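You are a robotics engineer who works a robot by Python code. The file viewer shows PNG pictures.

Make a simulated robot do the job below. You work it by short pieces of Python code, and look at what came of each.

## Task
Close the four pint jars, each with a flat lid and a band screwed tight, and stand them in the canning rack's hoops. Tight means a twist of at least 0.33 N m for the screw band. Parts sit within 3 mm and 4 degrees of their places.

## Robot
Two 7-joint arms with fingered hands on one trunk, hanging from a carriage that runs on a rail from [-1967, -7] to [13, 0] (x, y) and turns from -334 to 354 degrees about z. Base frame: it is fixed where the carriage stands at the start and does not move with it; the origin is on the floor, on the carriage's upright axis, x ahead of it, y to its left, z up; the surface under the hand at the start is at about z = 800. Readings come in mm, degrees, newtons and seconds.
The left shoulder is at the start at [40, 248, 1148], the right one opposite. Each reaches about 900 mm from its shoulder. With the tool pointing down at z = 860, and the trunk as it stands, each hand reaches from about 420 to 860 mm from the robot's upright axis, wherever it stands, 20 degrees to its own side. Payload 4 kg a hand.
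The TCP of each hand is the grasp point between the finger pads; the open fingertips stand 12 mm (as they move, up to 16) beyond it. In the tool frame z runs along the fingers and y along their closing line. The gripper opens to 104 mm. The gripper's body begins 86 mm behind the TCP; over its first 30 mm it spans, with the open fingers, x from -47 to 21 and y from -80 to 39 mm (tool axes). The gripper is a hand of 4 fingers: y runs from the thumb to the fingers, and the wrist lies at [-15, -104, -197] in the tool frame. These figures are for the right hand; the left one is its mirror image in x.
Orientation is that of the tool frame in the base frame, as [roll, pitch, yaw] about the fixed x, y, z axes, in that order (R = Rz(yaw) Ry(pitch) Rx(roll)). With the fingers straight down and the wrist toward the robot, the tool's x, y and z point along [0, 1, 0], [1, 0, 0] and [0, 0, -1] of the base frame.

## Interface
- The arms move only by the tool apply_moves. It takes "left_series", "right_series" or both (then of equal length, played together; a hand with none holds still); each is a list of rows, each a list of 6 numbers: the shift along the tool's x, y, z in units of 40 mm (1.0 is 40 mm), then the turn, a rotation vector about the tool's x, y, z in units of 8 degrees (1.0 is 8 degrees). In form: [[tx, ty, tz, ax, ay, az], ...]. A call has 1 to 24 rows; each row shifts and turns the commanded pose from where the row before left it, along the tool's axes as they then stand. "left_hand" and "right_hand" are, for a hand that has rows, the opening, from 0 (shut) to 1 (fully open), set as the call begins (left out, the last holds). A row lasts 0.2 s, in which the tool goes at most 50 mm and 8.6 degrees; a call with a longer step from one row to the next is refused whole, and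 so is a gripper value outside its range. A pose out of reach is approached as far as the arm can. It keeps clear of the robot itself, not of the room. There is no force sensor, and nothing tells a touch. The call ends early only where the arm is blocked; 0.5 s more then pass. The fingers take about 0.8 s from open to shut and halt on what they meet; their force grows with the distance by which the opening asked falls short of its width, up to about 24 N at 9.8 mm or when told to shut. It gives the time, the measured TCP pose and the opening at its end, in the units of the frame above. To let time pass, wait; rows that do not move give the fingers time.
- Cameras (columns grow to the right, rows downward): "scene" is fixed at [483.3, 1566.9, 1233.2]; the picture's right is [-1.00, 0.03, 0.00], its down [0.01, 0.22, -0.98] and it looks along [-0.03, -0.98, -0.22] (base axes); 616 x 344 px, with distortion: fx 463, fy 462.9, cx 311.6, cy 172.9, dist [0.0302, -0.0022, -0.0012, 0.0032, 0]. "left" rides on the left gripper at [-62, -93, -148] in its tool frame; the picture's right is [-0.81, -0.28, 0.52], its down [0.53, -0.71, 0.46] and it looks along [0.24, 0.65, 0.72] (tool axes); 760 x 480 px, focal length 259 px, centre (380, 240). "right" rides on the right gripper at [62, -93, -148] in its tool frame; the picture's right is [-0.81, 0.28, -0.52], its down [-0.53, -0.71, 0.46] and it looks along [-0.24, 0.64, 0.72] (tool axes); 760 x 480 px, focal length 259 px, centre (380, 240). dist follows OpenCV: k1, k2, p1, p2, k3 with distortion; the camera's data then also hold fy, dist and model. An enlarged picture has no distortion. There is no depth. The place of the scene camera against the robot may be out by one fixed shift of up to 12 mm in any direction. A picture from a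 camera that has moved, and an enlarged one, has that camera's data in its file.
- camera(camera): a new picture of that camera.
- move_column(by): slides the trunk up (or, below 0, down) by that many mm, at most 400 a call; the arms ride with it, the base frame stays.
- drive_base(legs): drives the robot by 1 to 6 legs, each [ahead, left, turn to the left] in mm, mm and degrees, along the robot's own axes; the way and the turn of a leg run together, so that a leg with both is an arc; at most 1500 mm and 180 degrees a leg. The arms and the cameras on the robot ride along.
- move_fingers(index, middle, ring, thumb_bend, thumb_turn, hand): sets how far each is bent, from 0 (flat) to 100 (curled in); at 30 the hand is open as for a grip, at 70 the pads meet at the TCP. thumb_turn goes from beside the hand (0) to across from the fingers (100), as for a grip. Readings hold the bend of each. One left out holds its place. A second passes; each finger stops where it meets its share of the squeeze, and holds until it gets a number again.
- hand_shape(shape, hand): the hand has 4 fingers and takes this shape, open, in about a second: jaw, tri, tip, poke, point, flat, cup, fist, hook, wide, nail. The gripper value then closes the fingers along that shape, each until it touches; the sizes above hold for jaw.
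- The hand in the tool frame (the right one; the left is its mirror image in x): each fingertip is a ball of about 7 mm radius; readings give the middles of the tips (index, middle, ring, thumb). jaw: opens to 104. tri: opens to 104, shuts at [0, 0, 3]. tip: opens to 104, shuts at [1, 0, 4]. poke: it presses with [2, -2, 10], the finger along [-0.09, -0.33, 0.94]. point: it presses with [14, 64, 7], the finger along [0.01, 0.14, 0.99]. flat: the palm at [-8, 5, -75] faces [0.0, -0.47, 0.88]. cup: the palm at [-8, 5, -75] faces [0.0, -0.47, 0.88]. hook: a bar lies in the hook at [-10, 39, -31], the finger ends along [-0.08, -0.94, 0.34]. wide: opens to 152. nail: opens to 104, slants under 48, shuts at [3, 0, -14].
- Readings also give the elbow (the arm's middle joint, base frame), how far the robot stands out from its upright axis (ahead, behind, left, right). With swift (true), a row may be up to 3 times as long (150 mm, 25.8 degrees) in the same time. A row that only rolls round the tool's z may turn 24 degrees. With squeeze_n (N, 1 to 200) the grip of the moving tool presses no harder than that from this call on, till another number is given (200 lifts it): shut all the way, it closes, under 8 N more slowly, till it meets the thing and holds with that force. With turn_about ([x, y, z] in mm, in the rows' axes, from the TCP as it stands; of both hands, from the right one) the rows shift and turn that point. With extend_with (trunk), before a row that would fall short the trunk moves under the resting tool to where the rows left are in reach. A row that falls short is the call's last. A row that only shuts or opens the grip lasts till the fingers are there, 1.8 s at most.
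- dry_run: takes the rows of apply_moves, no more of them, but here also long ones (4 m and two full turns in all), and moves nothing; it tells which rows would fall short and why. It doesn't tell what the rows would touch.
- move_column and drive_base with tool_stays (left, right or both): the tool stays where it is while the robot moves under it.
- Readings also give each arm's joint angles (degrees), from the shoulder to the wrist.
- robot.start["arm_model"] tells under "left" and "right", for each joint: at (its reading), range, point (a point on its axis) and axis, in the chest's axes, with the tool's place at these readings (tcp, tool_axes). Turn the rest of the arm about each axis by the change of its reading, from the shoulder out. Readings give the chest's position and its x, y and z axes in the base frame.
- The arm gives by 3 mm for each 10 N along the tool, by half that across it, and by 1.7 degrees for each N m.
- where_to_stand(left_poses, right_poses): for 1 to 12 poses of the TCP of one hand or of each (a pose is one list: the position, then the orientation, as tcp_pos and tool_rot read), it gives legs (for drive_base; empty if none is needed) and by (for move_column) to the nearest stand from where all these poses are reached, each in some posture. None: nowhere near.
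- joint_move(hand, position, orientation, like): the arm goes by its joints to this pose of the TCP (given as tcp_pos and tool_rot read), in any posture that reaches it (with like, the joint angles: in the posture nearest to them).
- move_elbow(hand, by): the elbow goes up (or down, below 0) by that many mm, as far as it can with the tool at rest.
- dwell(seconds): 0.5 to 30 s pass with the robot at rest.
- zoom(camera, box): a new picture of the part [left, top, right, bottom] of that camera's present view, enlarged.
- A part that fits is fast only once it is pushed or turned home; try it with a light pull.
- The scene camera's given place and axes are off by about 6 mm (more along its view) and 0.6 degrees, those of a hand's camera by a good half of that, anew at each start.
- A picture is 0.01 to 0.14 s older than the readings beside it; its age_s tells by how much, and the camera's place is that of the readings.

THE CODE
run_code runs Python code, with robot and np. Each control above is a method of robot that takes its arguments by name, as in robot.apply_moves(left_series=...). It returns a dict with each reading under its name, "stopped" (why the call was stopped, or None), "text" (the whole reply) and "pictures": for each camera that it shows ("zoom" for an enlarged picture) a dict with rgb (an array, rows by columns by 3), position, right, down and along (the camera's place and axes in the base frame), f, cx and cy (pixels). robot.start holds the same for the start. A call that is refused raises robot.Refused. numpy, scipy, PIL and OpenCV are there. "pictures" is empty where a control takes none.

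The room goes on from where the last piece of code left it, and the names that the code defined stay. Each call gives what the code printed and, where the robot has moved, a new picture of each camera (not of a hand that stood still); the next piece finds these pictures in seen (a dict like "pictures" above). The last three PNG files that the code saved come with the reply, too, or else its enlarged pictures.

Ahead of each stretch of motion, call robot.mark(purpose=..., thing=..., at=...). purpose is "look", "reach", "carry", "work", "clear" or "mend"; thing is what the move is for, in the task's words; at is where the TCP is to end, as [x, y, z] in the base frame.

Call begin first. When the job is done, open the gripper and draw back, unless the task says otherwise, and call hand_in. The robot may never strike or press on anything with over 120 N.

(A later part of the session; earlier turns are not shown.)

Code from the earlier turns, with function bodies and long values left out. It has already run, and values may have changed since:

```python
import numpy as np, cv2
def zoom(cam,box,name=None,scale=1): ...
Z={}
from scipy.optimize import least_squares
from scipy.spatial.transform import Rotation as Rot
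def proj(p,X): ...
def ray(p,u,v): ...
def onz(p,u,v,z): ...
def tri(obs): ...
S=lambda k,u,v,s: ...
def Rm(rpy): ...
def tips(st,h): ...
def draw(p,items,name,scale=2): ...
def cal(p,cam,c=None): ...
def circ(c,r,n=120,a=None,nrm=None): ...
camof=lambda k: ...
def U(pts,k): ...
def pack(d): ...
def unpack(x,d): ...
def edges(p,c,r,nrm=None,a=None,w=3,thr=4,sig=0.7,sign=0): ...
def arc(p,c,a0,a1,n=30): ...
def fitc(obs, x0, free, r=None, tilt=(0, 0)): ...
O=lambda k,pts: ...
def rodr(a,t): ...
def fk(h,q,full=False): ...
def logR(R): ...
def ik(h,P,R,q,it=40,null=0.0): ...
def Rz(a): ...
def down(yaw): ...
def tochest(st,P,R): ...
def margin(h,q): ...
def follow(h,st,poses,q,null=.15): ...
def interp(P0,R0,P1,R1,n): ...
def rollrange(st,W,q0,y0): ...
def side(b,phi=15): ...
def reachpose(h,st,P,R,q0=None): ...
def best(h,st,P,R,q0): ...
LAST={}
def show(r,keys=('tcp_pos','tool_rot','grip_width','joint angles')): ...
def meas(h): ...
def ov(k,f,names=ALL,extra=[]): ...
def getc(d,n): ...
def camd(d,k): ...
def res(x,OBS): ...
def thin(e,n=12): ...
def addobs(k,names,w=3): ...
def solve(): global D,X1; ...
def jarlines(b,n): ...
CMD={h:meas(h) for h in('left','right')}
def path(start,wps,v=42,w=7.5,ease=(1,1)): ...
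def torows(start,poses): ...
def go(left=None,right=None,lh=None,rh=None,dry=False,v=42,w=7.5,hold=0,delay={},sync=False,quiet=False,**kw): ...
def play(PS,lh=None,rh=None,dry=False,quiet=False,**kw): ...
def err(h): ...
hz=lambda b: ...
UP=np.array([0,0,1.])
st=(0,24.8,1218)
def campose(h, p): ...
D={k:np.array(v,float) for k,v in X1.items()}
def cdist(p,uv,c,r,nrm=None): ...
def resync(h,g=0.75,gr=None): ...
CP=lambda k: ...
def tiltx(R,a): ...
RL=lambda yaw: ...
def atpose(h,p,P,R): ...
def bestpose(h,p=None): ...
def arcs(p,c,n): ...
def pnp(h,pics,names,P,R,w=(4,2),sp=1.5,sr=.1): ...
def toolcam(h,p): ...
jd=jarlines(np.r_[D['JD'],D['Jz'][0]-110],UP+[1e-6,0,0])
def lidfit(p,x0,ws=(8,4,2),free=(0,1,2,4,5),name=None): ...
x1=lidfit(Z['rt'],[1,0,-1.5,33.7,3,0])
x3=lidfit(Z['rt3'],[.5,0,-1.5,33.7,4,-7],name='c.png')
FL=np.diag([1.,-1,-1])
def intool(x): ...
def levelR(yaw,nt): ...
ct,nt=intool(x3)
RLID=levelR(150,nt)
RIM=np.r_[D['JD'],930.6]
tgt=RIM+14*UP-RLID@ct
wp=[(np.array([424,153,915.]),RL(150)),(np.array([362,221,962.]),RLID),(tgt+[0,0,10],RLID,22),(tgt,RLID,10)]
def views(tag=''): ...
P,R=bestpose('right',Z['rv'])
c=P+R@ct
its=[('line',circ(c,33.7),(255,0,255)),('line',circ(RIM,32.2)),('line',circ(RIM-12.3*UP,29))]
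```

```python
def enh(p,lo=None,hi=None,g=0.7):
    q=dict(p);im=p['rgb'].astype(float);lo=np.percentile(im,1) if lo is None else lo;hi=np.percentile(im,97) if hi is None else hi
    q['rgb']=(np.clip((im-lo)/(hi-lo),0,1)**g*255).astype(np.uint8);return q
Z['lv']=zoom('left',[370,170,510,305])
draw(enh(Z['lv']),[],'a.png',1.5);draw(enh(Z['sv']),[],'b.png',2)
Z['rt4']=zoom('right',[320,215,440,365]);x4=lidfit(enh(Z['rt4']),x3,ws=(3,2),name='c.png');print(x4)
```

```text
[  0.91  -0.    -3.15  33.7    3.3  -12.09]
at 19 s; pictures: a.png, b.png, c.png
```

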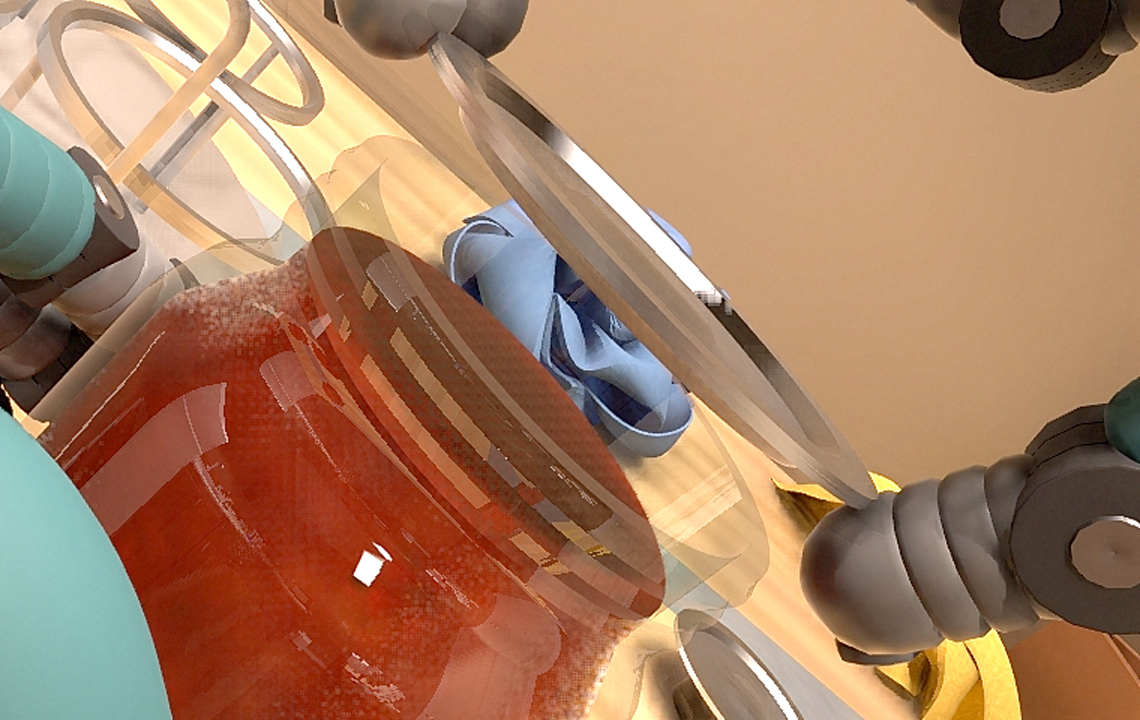

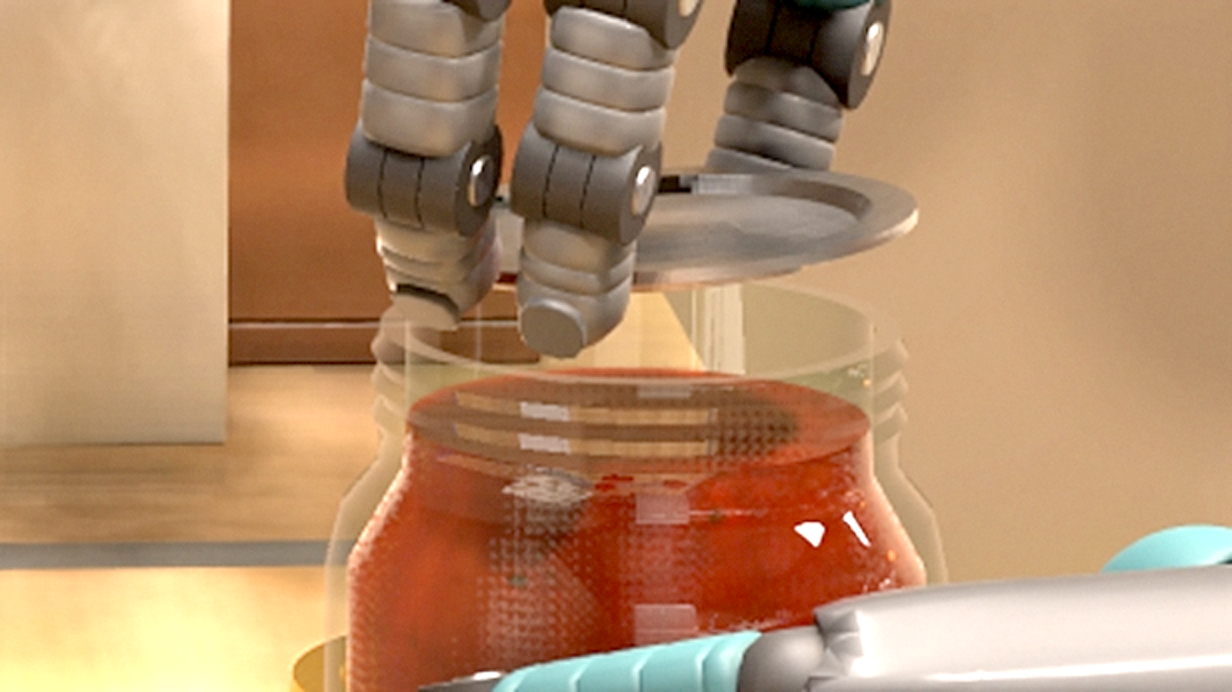

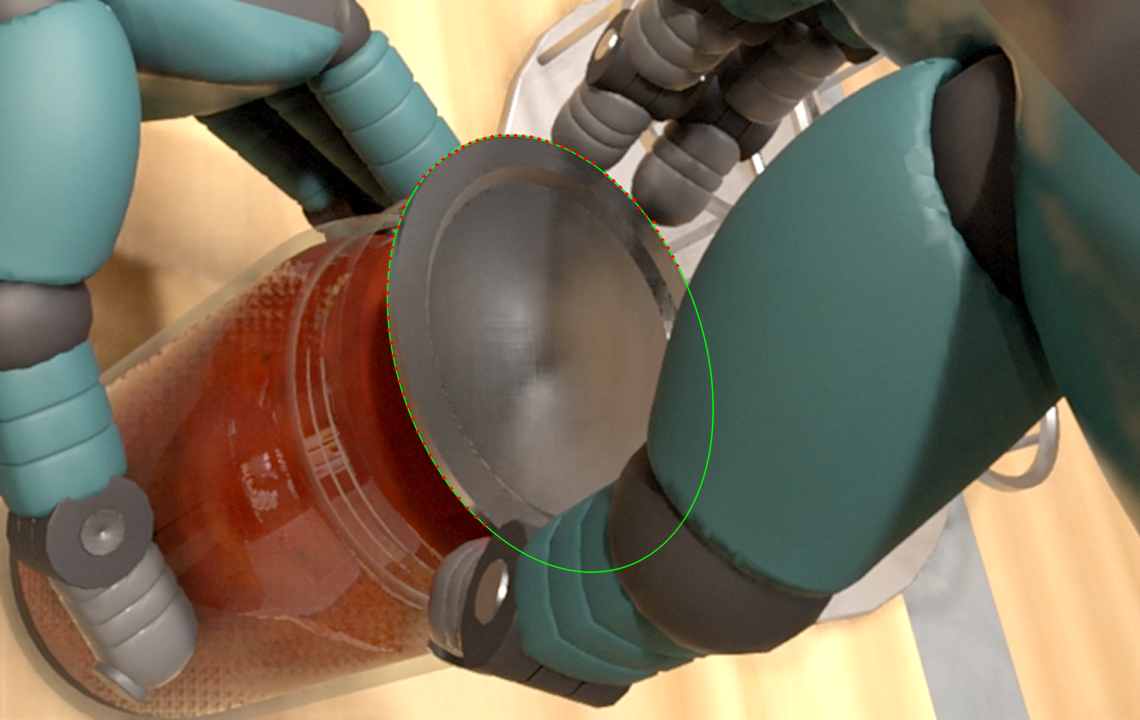

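```python
def rel(jobs,pobs,x0,rr,jc=None,name=None):
    # jobs/pobs: lists of (cam name, calibrated pic, uv, dz, radius) for jar (ref: rim centre) and part (ref: top centre)
    jc=RIM if jc is None else jc
    def un(v): return v[:3],v[3:6],v[6:8],v[8:11]
    def f(v):
        J,C,t,sl=un(v);n=Rot.from_rotvec(np.radians([*t,0])).apply(UP);r=[]
        for cam,p,uv,dz,ra in jobs: r.append(cdist(p,uv,J+dz*UP+(sl if cam=='l' else 0),ra))
        for cam,p,uv,dz,ra in pobs: r.append(cdist(p,uv,C+dz*n+(sl if cam=='l' else 0),ra,t))
        r=np.concatenate(r);r=np.sign(r)*np.sqrt(2*(np.sqrt(1+r*r)-1))
        return np.r_[r,sl/2,(J-jc)/3,t/8]
    s=least_squares(f,np.r_[jc,x0,0,0,0,0,0]);J,C,t,sl=un(s.x)
    print('jar',J,'part',C,'part-jar',C-J,'tilt',t,'left shift',sl,'rms',round(float(np.sqrt(np.mean(s.fun**2))),2))
    return J,C,t,sl
pl,ps=CP('lv'),CP('sv')
jobs=[('l',pl,U([(312,240),(335,227),(400,245),(480,305),(560,390),(630,480),(665,575),(660,607),(640,619)],'l'),-12.3,28.95),('s',ps,U([(406,415),(871,425),(640,369),(500,378),(790,386)],'s'),-12.3,28.95)]
pobs=[('l',pl,U([(436,36),(462,43),(520,95),(600,173),(700,272),(790,372),(850,448),(877,495)],'l'),0,33.7),('s',ps,U([(918,208),(880,180),(800,170),(700,172),(860,242),(700,270)],'s'),0,33.7)]
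J,C,t,sl=rel(jobs,pobs,c,33.7)
draw(enh(pl),[('line',circ(C+sl,33.7,nrm=t),(255,0,255)),('line',circ(J+sl,32.2)),('line',circ(J+sl-12.3*UP,28.95))],'a.png',1.5)
draw(enh(ps),[('line',circ(C,33.7,nrm=t),(255,0,255)),('line',circ(J,32.2)),('line',circ(J-12.3*UP,28.95))],'b.png',2)
P,R=bestpose('right',Z['rv']);print(P+R@intool(x4)[0],R@intool(x4)[1],CMD['right'][0])
```

```text
jar [322.26 264.59 930.03] part [321.64 266.36 943.7 ] part-jar [-0.63  1.77 13.67] tilt [1.8  5.11] left shift [-0.15 -0.9   1.96] rms 0.64
[321.86 265.5  943.95] [ 0.04 -0.05  1.  ] [322.47 264.62 946.67]
at 19 s; pictures: a.png, b.png
```

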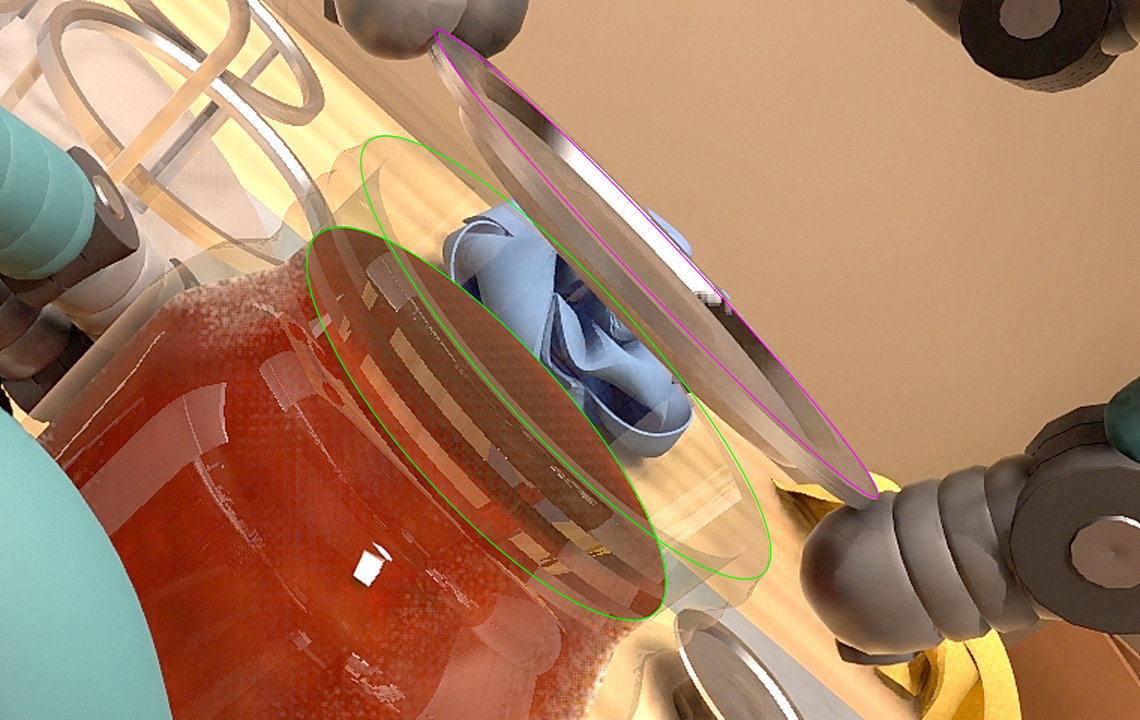

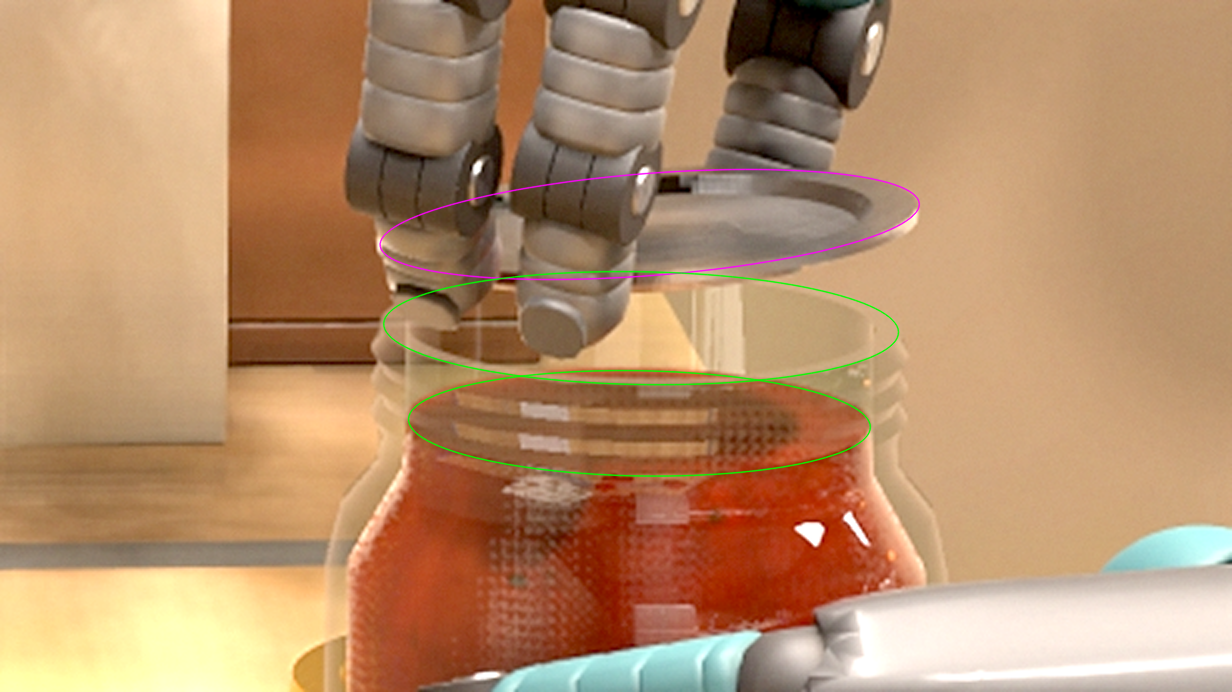

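```python
P0c,R0c=CMD['right'];Rn=Rot.from_rotvec(np.radians([-1.8,-4.0,0])).as_matrix()@R0c
ct4=intool(x4)[0]
pn=P0c+R0c@ct4-Rn@ct4+[0.6,-1.6,0]
robot.mark(purpose='carry',thing='flat lid',at=list(map(float,pn-11.4*UP)))
r=go(right=[(pn-5*UP,Rn),(pn-11.4*UP,Rn)],v=5,w=3)
Z['lv']=zoom('left',[370,170,510,305]);Z['sv']=zoom('scene',[322,160,372,190])
pl,ps=CP('lv'),CP('sv')
draw(enh(pl),[('line',circ(J+sl+2*UP,33.7),(255,0,255)),('line',circ(J+sl-12.3*UP,28.95))],'a.png',1.5)
draw(enh(ps),[('line',circ(J+2*UP,33.7),(255,0,255)),('line',circ(J-12.3*UP,28.95))],'b.png',2)
```

```text
t 20.2 stopped None chest [0.5, -0.2, 1217.9] [-4.5, -2.4, 24.5]
  left [322.5, 263.0, 874.1] [179.4, 75.0, 119.5] 71.2 [-25.8, 12.4, 0.1, 119.6, 80.2, -43.3, 8.5]
  right [322.5, 263.3, 933.8] [174.9, 12.8, 149.5] 63.7 [70.4, 13.1, -91.5, 117.4, -152.8, 87.6, -116.2]
  err right [-0.3  0.2 -1.5] [-0.08 -0.12 -0.08]
at 20 s; pictures: scene, right, a.png, b.png
```

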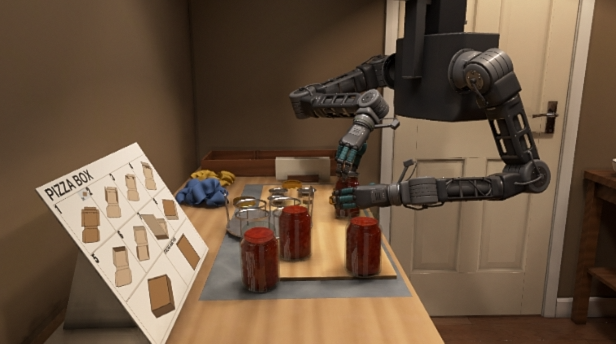

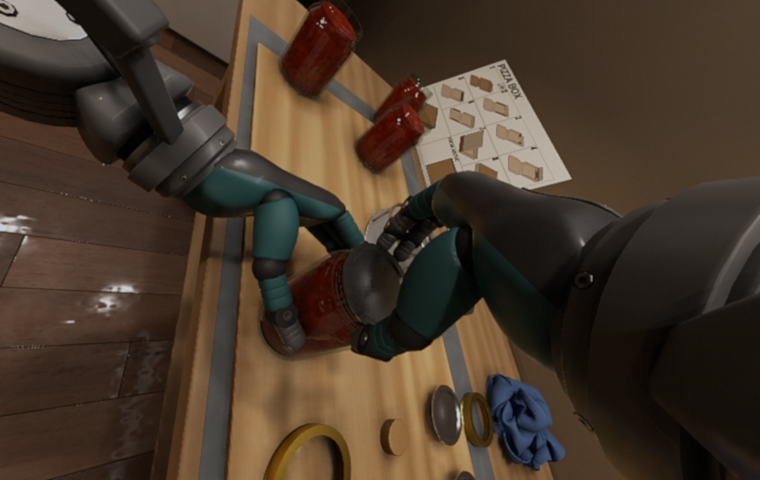

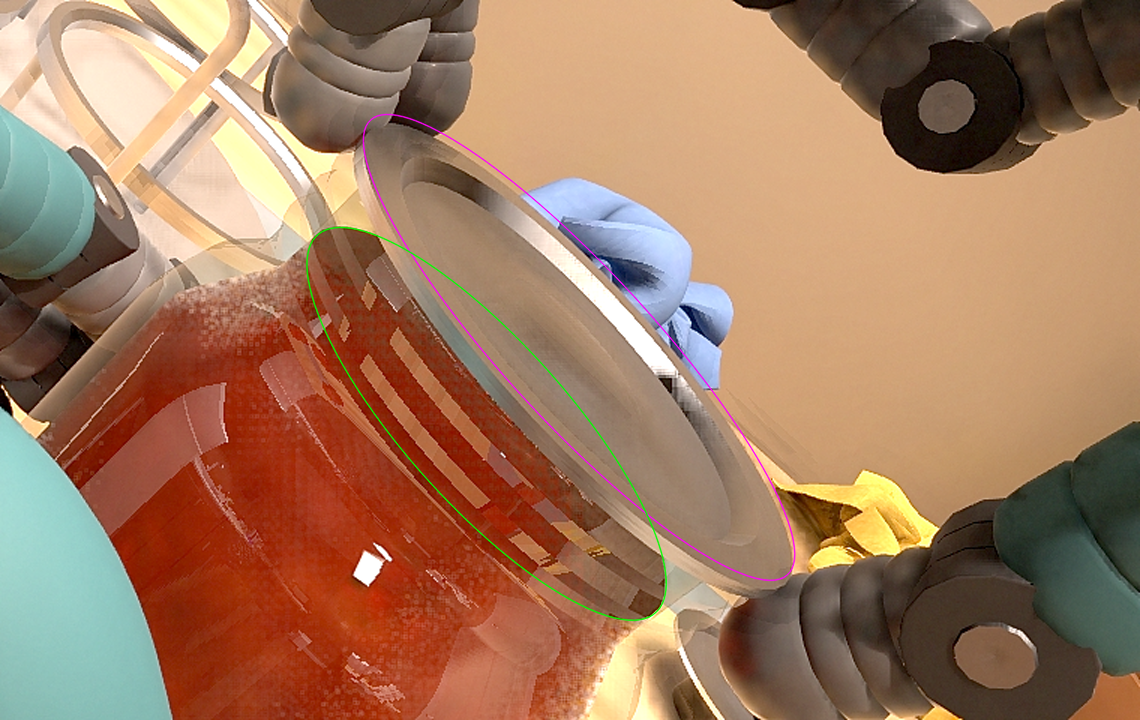

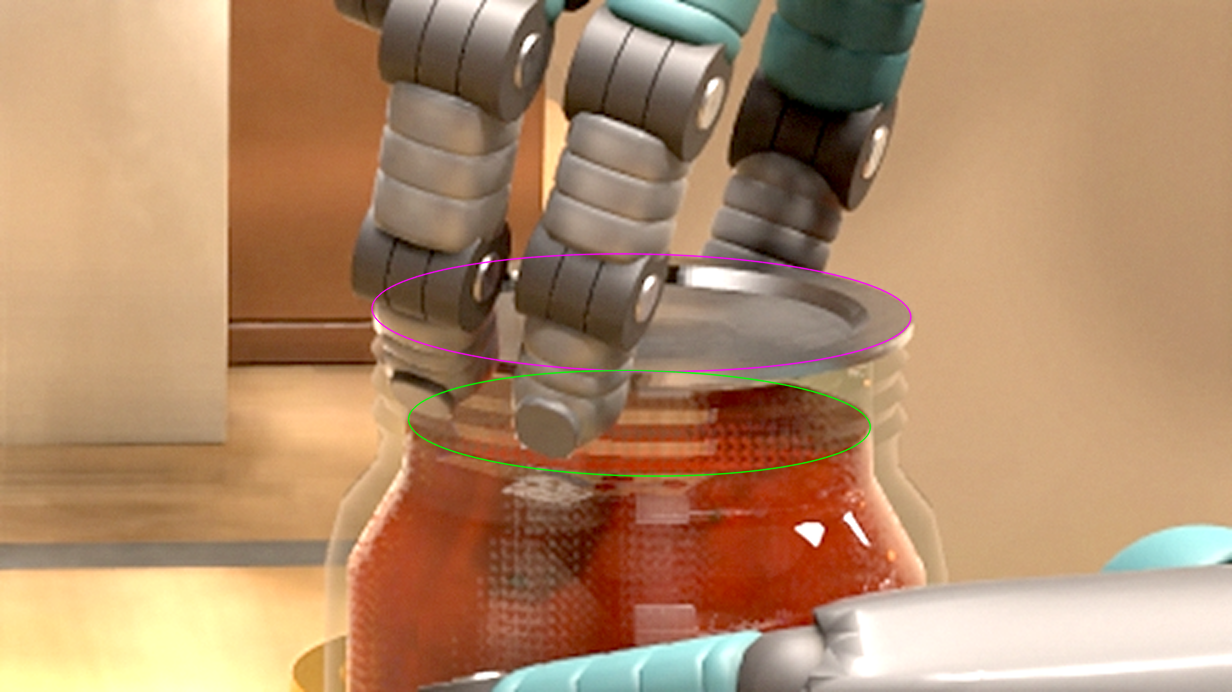

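```python
Wp=np.r_[J[:2],930.]
def dr(poses,h='right'): print(robot.dry_run(**{h+'_series':torows(CMD[h],poses)})['text'].split('\n'+h+' fingertips')[0])
dr([(Wp,down(y)) for y in range(150,221,10)])
dr([(Wp,down(y)) for y in [150,165,180]+list(range(160,-241,-20))])
B3=np.r_[D['B3'][:2],822.5]
pc=CMD['right'][0]
wpB=[(pc+24*UP,CMD['right'][1],20),(np.array([330,165,962.]),down(170)),(B3+[0,3,85],down(180)),(B3+25*UP,down(180),30),(B3,down(180),14)]
PS=go(right=wpB,dry=True)
for (p,R),(q,e) in zip(PS['right'],follow('right',st,PS['right'],LAST['right_joint angles'],null=.05)): print(p.round(),q.round(),round(e,1))
```

```text
every row is in reach
right hand would fall short: row 22 (row 22: the arm would meet the robot's body; short by 0.0 mm and 6.0 degrees; another posture of the arm reaches the last pose; with extend_with the robot looks for a place from which the rows are in reach)
right 12 rows: every row is in reach
right fingertips at the last pose, as now bent (base frame): [[322.0, 176.0, 818.0], [340.0, 176.0, 818.0], [356.0, 130.0, 877.0], [331.0, 97.0, 819.0]]
[323. 263. 946.] [  75.   13.  -93.  118. -150.   87. -114.] 0.0
[323. 263. 959.] [  79.   13.  -94.  118. -146.   86. -112.] 0.0
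[324. 244. 961.] [  81.   18.  -94.  122. -142.   81. -114.] 0.0
[327. 214. 962.] [  82.   27.  -94.  127. -136.   72. -119.] 0.0
[329. 183. 962.] [  83.   36.  -94.  130. -130.   63. -128.] 0.0
[330. 158. 957.] [  84.   42.  -96.  132. -124.   56. -138.] 0.0
[331. 142. 920.] [  82.   45. -101.  131. -124.   49. -148.] 0.0
[331. 138. 883.] [  79.   45. -104.  129. -129.   45. -148.] 0.0
[331. 137. 853.] [  76.   44. -106.  127. -134.   43. -147.] 0.0
[331. 137. 834.] [  74.   43. -108.  125. -137.   41. -147.] 0.0
[331. 137. 825.] [  74.   43. -108.  124. -138.   40. -146.] 0.0
[331. 137. 822.] [  74.   43. -109.  124. -138.   40. -146.] 0.0
at 20 s; pictures: scene
```

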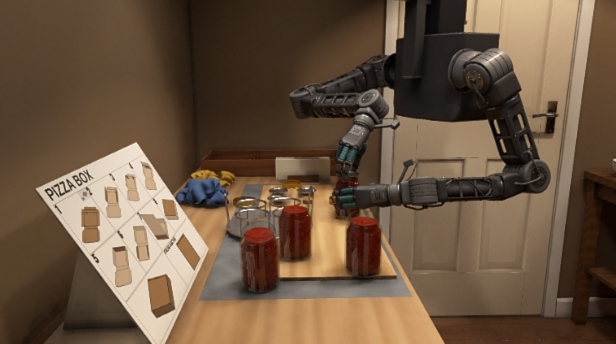

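```python
robot.mark(purpose='clear',thing='flat lid',at=list(map(float,pc+24*UP)))
go(right=[CMD['right']],rh=0.88,quiet=True)
robot.mark(purpose='reach',thing='screw band',at=list(map(float,B3)))
r=go(right=wpB)
Z['rt']=zoom('right',[320,215,440,365])
q=toolcam('right',Z['rt'])
cb=np.array([0,0,1.5])
draw(q,[('line',circ(cb,36.2)),('line',circ(cb,28.9)),('ball',np.array(LAST['right_fingertips'])@FL)],'c.png',1.5)
Z['lv']=zoom('left',[370,170,510,305]);Z['sv']=zoom('scene',[322,160,372,190])
pl,ps=CP('lv'),CP('sv')
draw(enh(pl),[('line',circ(J+sl+1.2*UP,33.7),(255,0,255)),('line',circ(J+sl-12.3*UP,28.95))],'a.png',1.5)
draw(enh(ps),[('line',circ(J+1.2*UP,33.7),(255,0,255)),('line',circ(J-12.3*UP,28.95))],'b.png',2)
```

```text
t 23.6 stopped None chest [-0.1, -0.4, 1219.1] [-4.5, -2.4, 24.5]
  left [322.5, 263.0, 874.1] [179.4, 75.0, 119.5] 71.2 [-25.7, 12.3, 0.1, 119.4, 80.4, -43.3, 8.2]
  right [331.6, 137.6, 821.5] [-180.0, 0.2, 180.0] 91.2 [57.9, 44.5, -92.8, 123.5, -137.1, 47.3, -157.1]
  err right [ 0.7  0.6 -1. ] [-0.  -0.2 -0. ]
at 24 s; pictures: scene, right, c.png, a.png, b.png
```

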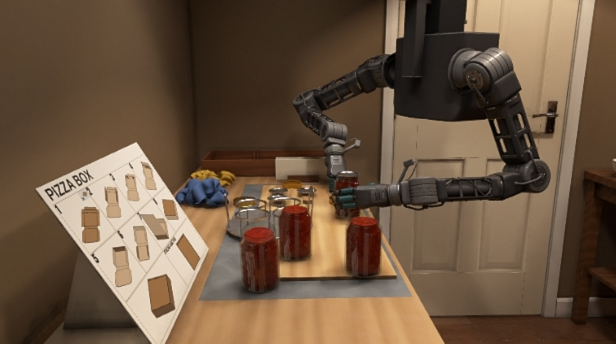

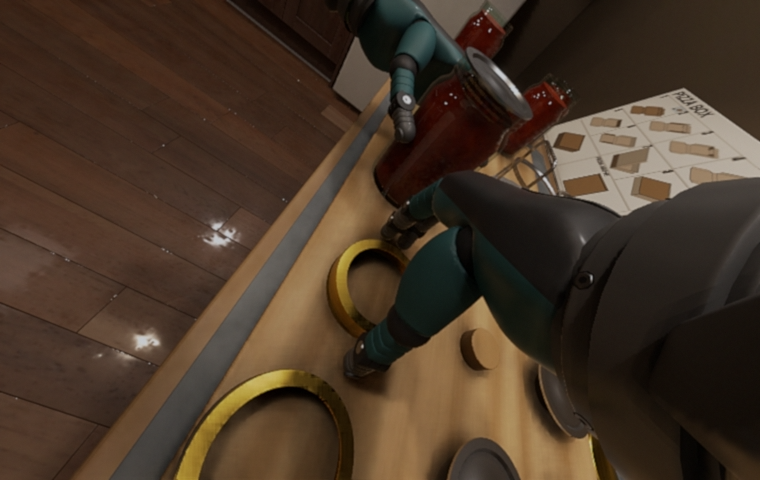

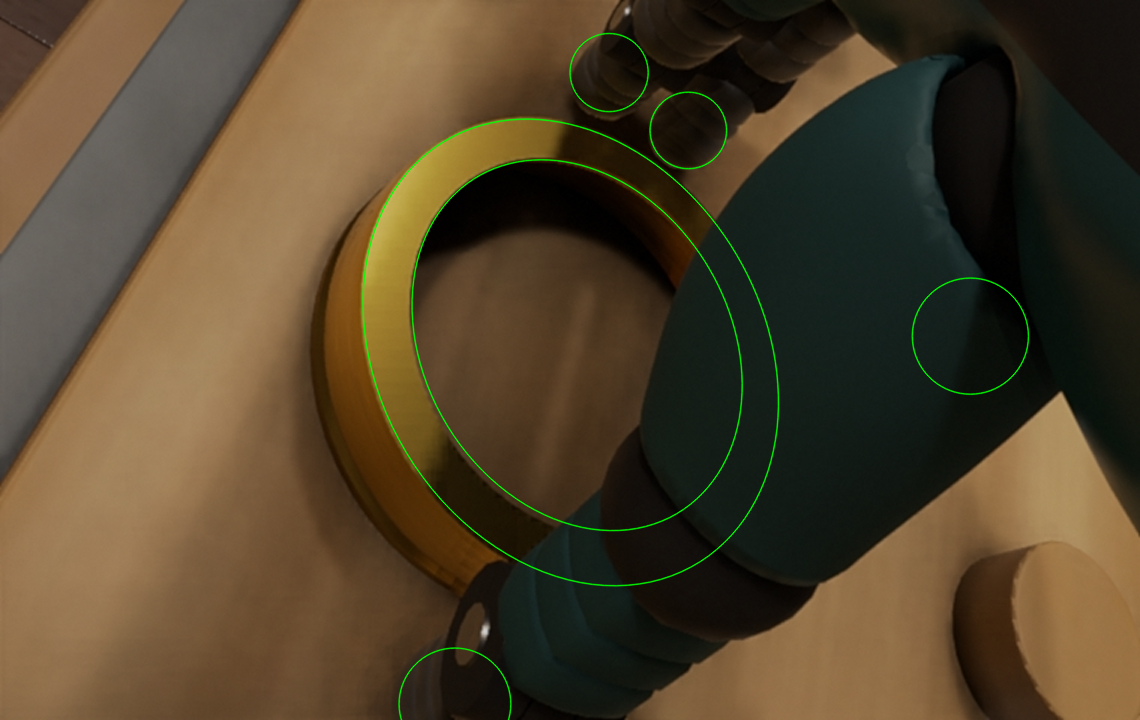

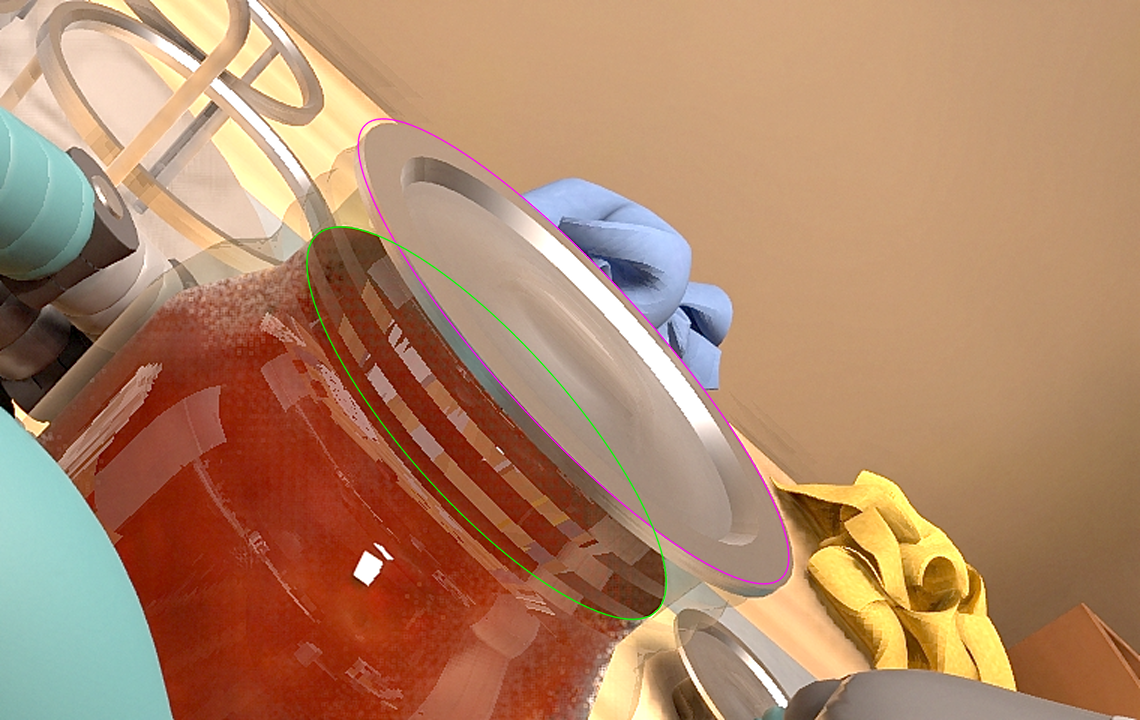

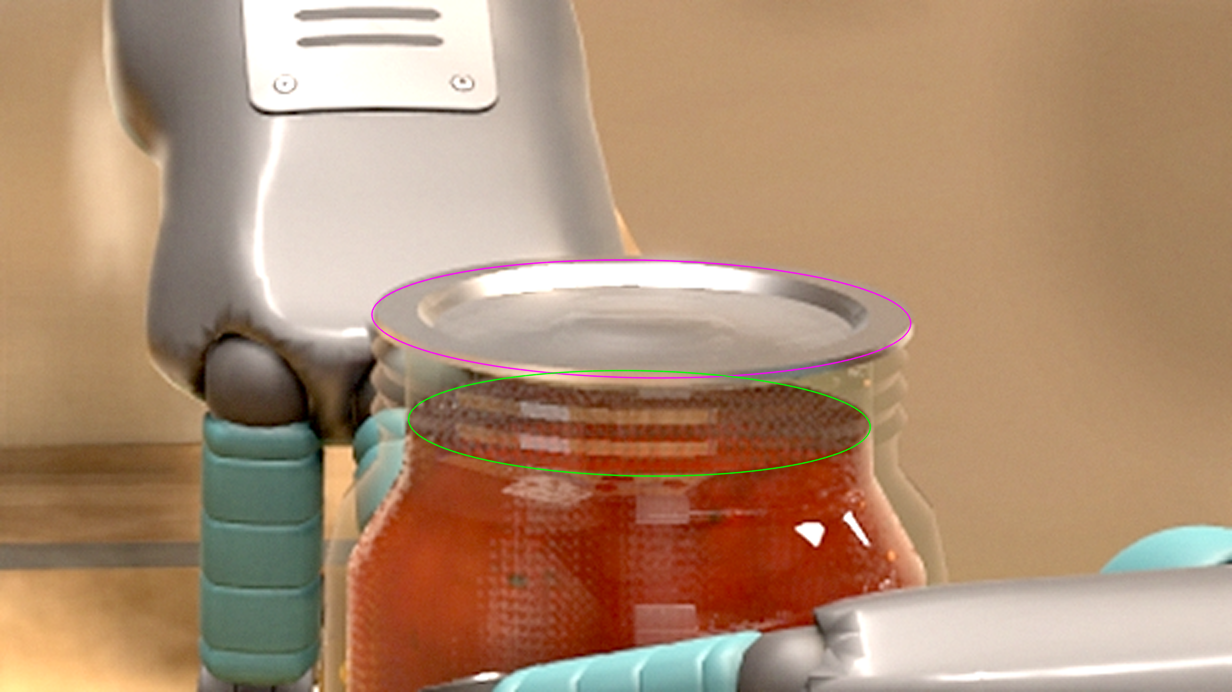

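```python
r=go(right=[CMD['right']],rh=0.0,squeeze_n=16,hold=4)
print(r['right_fingertips'],r['right_bend'])
def bandfit(p,x0,ws=(8,4,2),free=(0,1,2,4,5),name=None):
    q=toolcam('right',enh(p));x=np.array(x0,float)
    for w in ws:
        e=edges(q,x[:3],36.2,x[4:6],arc(q,x[:3],0,190,50),w=w,thr=3);e2=edges(q,x[:3],28.9,x[4:6],arc(q,x[:3],0,205,50),w=w,thr=3)
        def f(v):
            y=x.copy();y[list(free)]=v
            rr=np.r_[cdist(q,e,y[:3],36.2,y[4:6]),cdist(q,e2,y[:3],28.9,y[4:6])]
            return np.r_[np.sign(rr)*np.sqrt(np.log1p(rr*rr)),(y[:3]-x0[:3])/3]
        s=least_squares(f,x[list(free)]);x[list(free)]=s.x
    if name: draw(q,[('line',circ(x[:3],36.2,nrm=x[4:6])),('line',circ(x[:3],28.9,nrm=x[4:6])),('uv',np.r_[e,e2],(255,0,0))],name,1.5)
    return x
xb0=bandfit(Z['rt'],np.array([0,0,1.5,36.2,0,0]));print('before',xb0)
Z['rt2']=zoom('right',[320,215,440,365]);xb=bandfit(Z['rt2'],xb0,name='c.png');print('gripped',xb)
```

```text
t 25.9 stopped None chest [-0.1, -0.3, 1219.1] [-4.5, -2.4, 24.5]
  left [322.5, 263.0, 874.1] [179.4, 75.0, 119.5] 71.2 [-25.7, 12.3, 0.1, 119.4, 80.4, -43.3, 8.2]
  right [331.5, 137.8, 821.8] [-180.0, 0.2, 179.9] 66.1 [57.9, 44.5, -92.8, 123.6, -137.2, 47.3, -157.1]
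  err right [ 0.6  0.8 -0.7] [-0.  -0.2 -0.1]
[[10.1, 41.4, 4.0], [-9.6, 39.5, 4.6], [-25.1, -5.5, -63.9], [0.7, -41.1, 2.4]] [44.0, 44.0, 100.0, 45.0, 99.0]
before [ 0.42  0.95  2.46 36.2  -1.13 -0.53]
gripped [ 0.88 -0.3   3.05 36.2  -0.64 -0.7 ]
at 26 s; pictures: scene, right, c.png
```

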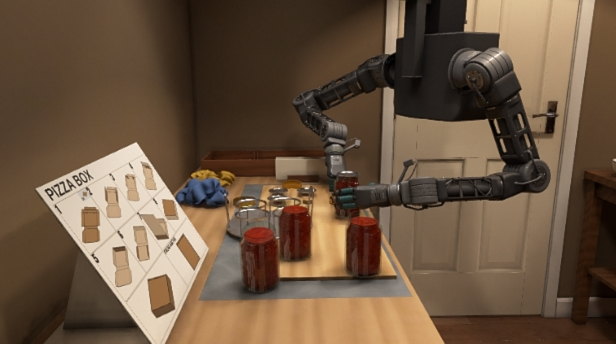

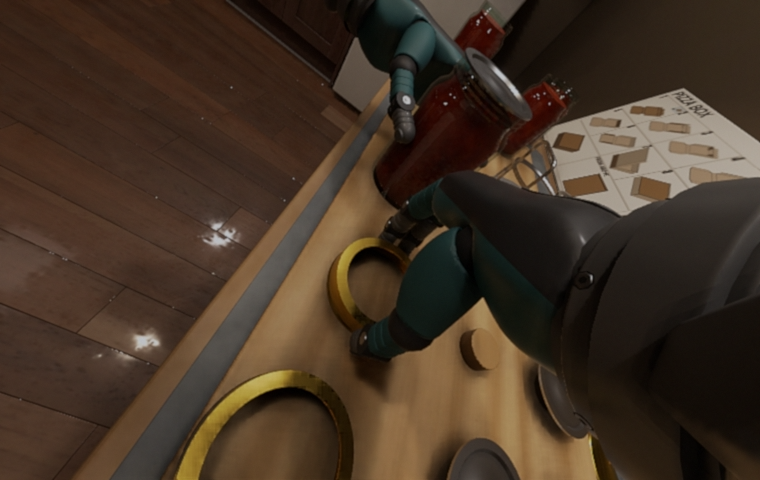

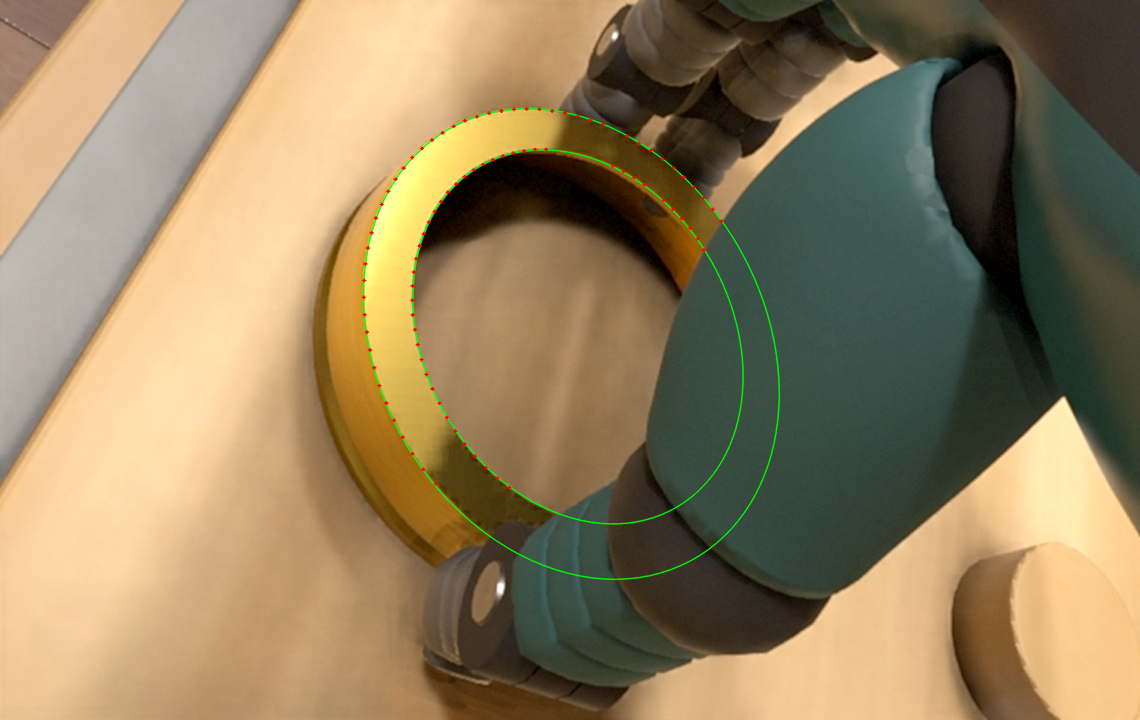

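```python
Y0=200
cbt=FL@np.array([0.6,-0.5,2.3])
tg=np.r_[J[:2],953.5]-down(Y0)@cbt+[0.3,-0.8,0]
robot.mark(purpose='carry',thing='screw band',at=list(map(float,tg)))
pc=CMD['right'][0]
wp=[(pc+[0,2,75],down(182)),(np.array([329,165,958.]),down(189)),(np.array([324,235,972.]),down(197)),(tg+8*UP,down(Y0),25),(tg,down(Y0),10)]
go(right=wp,dry=True)
r=go(right=wp);print(r['right_fingertips'],r['right_elbow'])
Z['lv']=zoom('left',[370,160,520,305]);Z['sv']=zoom('scene',[320,158,374,190])
Z['rt2']=zoom('right',[320,215,440,365]);xb=bandfit(Z['rt2'],xb,name='c.png');print('gripped',xb)
pl,ps=CP('lv'),CP('sv')
cg=np.r_[J[:2],953.5]
def bl(c,t=None): 
    n=UP if t is None else Rot.from_rotvec(np.radians([*t,0])).apply(UP)
    return [('line',circ(c,36.2,nrm=t),(255,0,255)),('line',circ(c-14.3*n,37,nrm=t),(255,0,255))]
draw(enh(pl),[('line',circ(J+sl+1.2*UP,33.7))]+bl(cg+sl),'a.png',1.5)
draw(enh(ps),[('line',circ(J+1.2*UP,33.7))]+bl(cg),'b.png',2)
```

```text
right 9 rows: every row is in reach
right fingertips at the last pose, as now bent (base frame): [[300.0, 299.0, 947.0], [318.0, 304.0, 947.0], [348.0, 267.0, 1015.0], [337.0, 225.0, 948.0]]
t 29.5 stopped None chest [-0.2, 0.1, 1218.1] [-4.5, -2.3, 24.5]
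  left [322.5, 263.1, 874.1] [179.0, 75.0, 119.1] 71.2 [-25.8, 12.7, 0.0, 119.7, 80.3, -43.0, 8.6]
  right [322.4, 264.4, 951.3] [-179.9, 0.2, -160.2] 66.9 [134.4, -7.7, -144.8, 107.8, -127.6, -13.7, -107.6]
  err right [-0.9  0.9  0.1] [-0.03 -0.22 -0.2 ]
[[10.1, 41.4, 4.0], [-9.6, 39.5, 4.6], [-24.4, -3.8, -65.3], [0.7, -41.1, 2.4]] [337.0, -50.6, 1419.0]
gripped [ 1.29  0.66  4.64 36.2   0.25 -0.3 ]
at 29 s; pictures: scene, right, c.png, a.png, b.png
```

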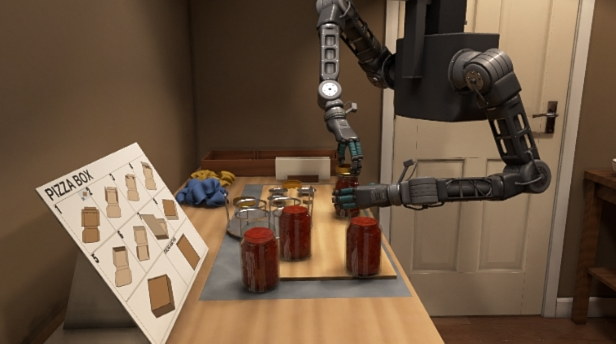

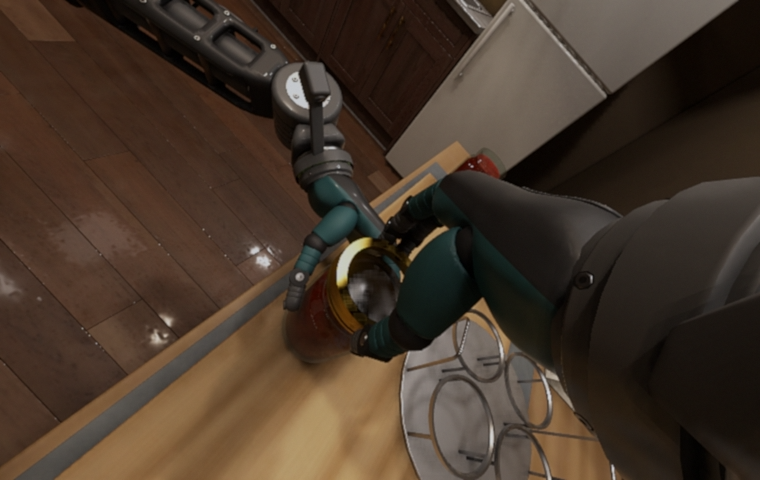

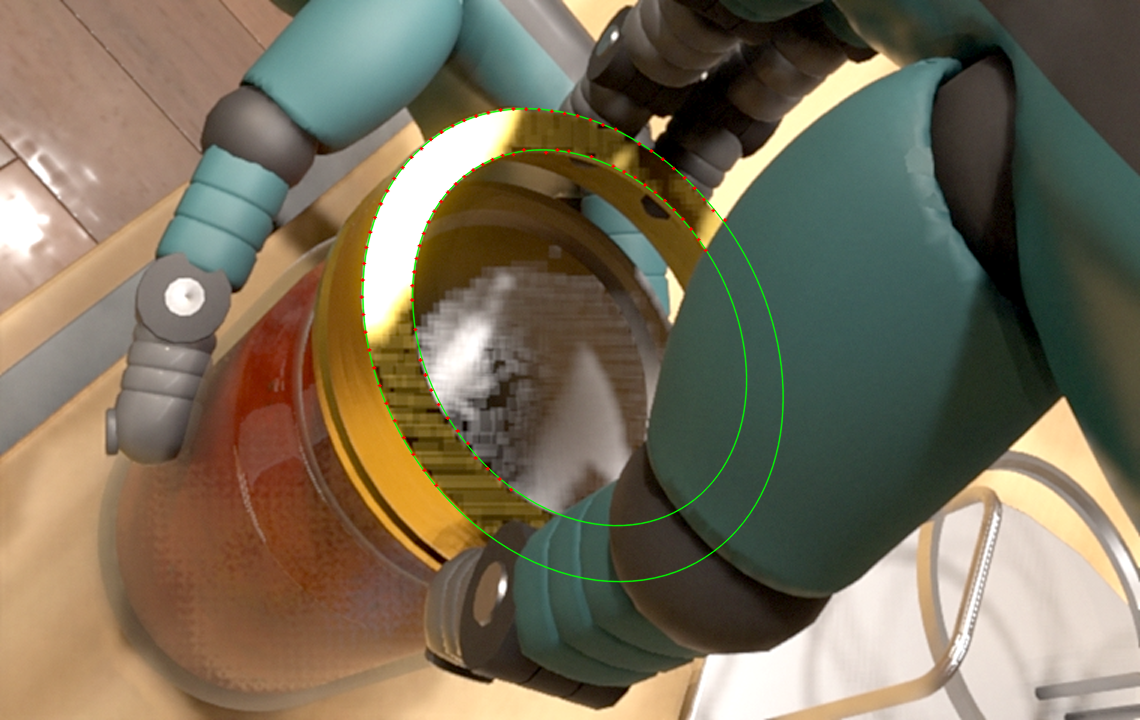

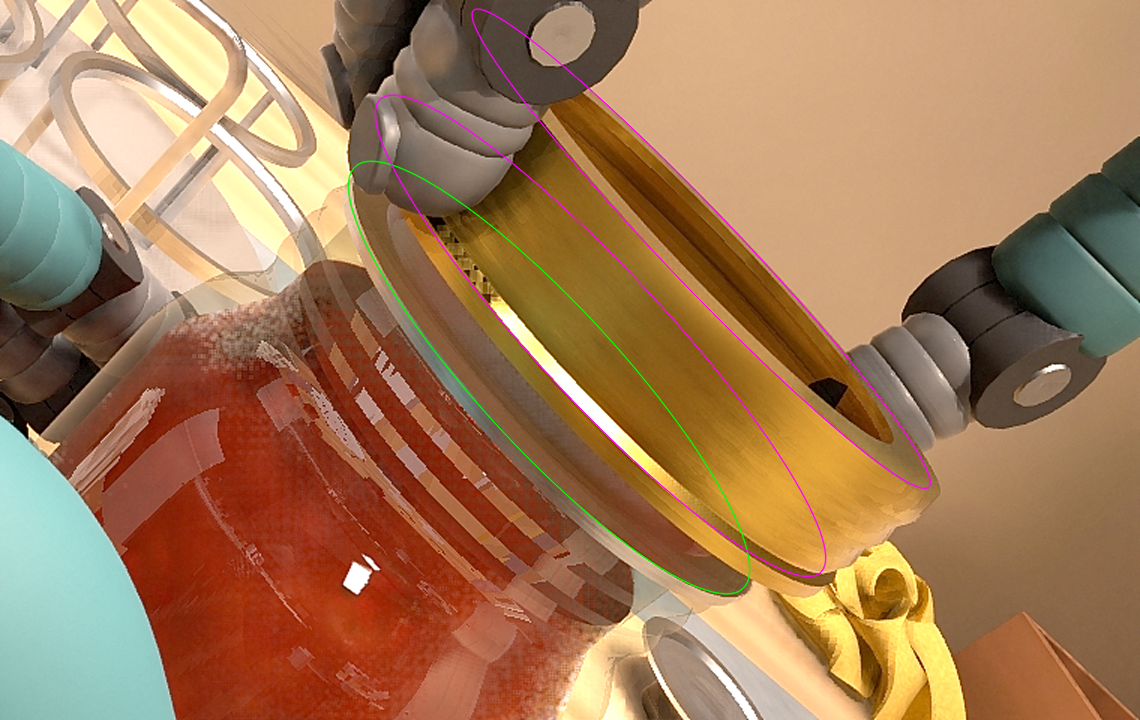

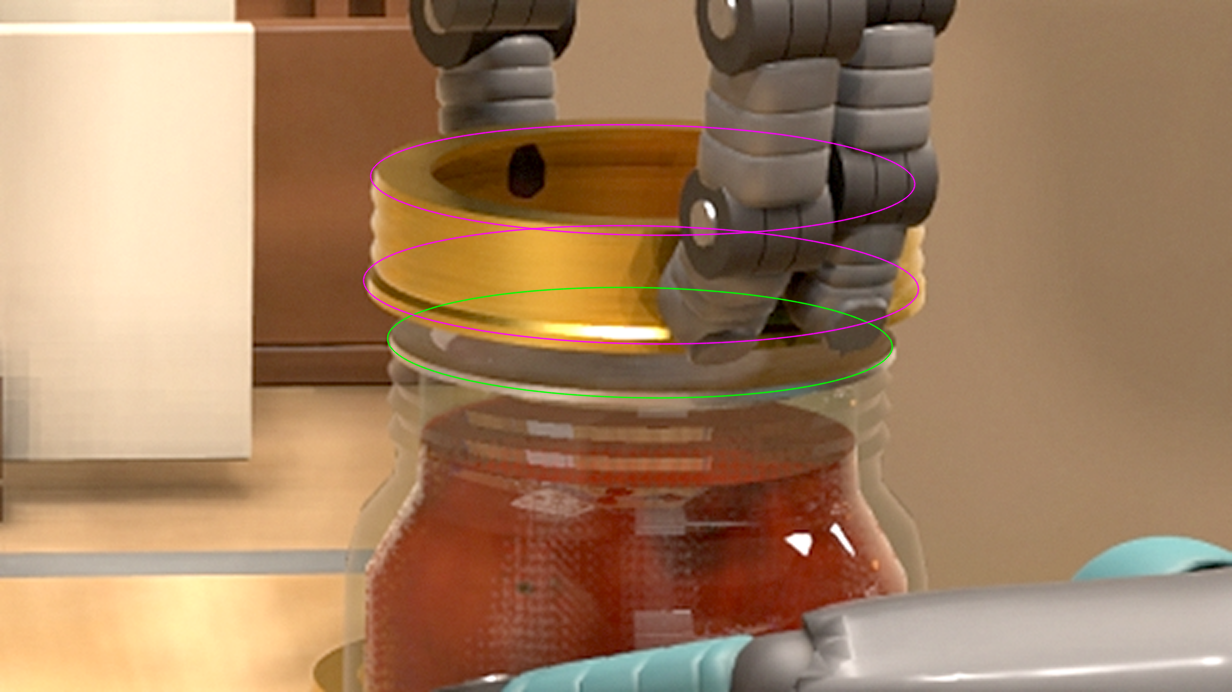

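```python
jobs=[('l',pl,edges(enh(pl),J+sl+1.2*UP,33.7,a=arc(pl,J,110,260,30),w=3),1.2,33.7),('s',ps,U([(388,338),(893,345),(640,396),(480,379),(800,386)],'s'),1.2,33.7),('s',ps,U([(422,435),(856,438)],'s'),-12.3,28.95)]
pobs=[('l',pl,U([(585,92),(700,208),(800,311),(880,398),(939,484),(540,125),(760,376),(850,452),(920,493)],'l'),0,36.2),('s',ps,U([(371,177),(450,132),(600,120),(480,219),(620,229)],'s'),0,36.2),('s',ps,U([(366,282),(926,290)],'s'),-14.8,37.3)]
J2,C,t,sl2=rel(jobs,pobs,cg,36.2,jc=J)
draw(enh(pl),[('line',circ(J2+sl2+1.2*UP,33.7)),('uv',jobs[0][2],(255,0,0))]+bl(C+sl2,t),'a.png',1.5)
draw(enh(ps),[('line',circ(J2+1.2*UP,33.7))]+bl(C,t),'b.png',2)
Wp=np.r_[J[:2],934.]
dr([(Wp,down(y)) for y in range(200,-261,-20)])
```

```text
jar [322.15 264.79 930.6 ] part [321.6  263.31 953.65] part-jar [-0.55 -1.48 23.05] tilt [-0.28  0.34] left shift [ 0.11 -1.8   1.39] rms 0.83
every row is in reach
at 29 s; pictures: scene, a.png, b.png
```

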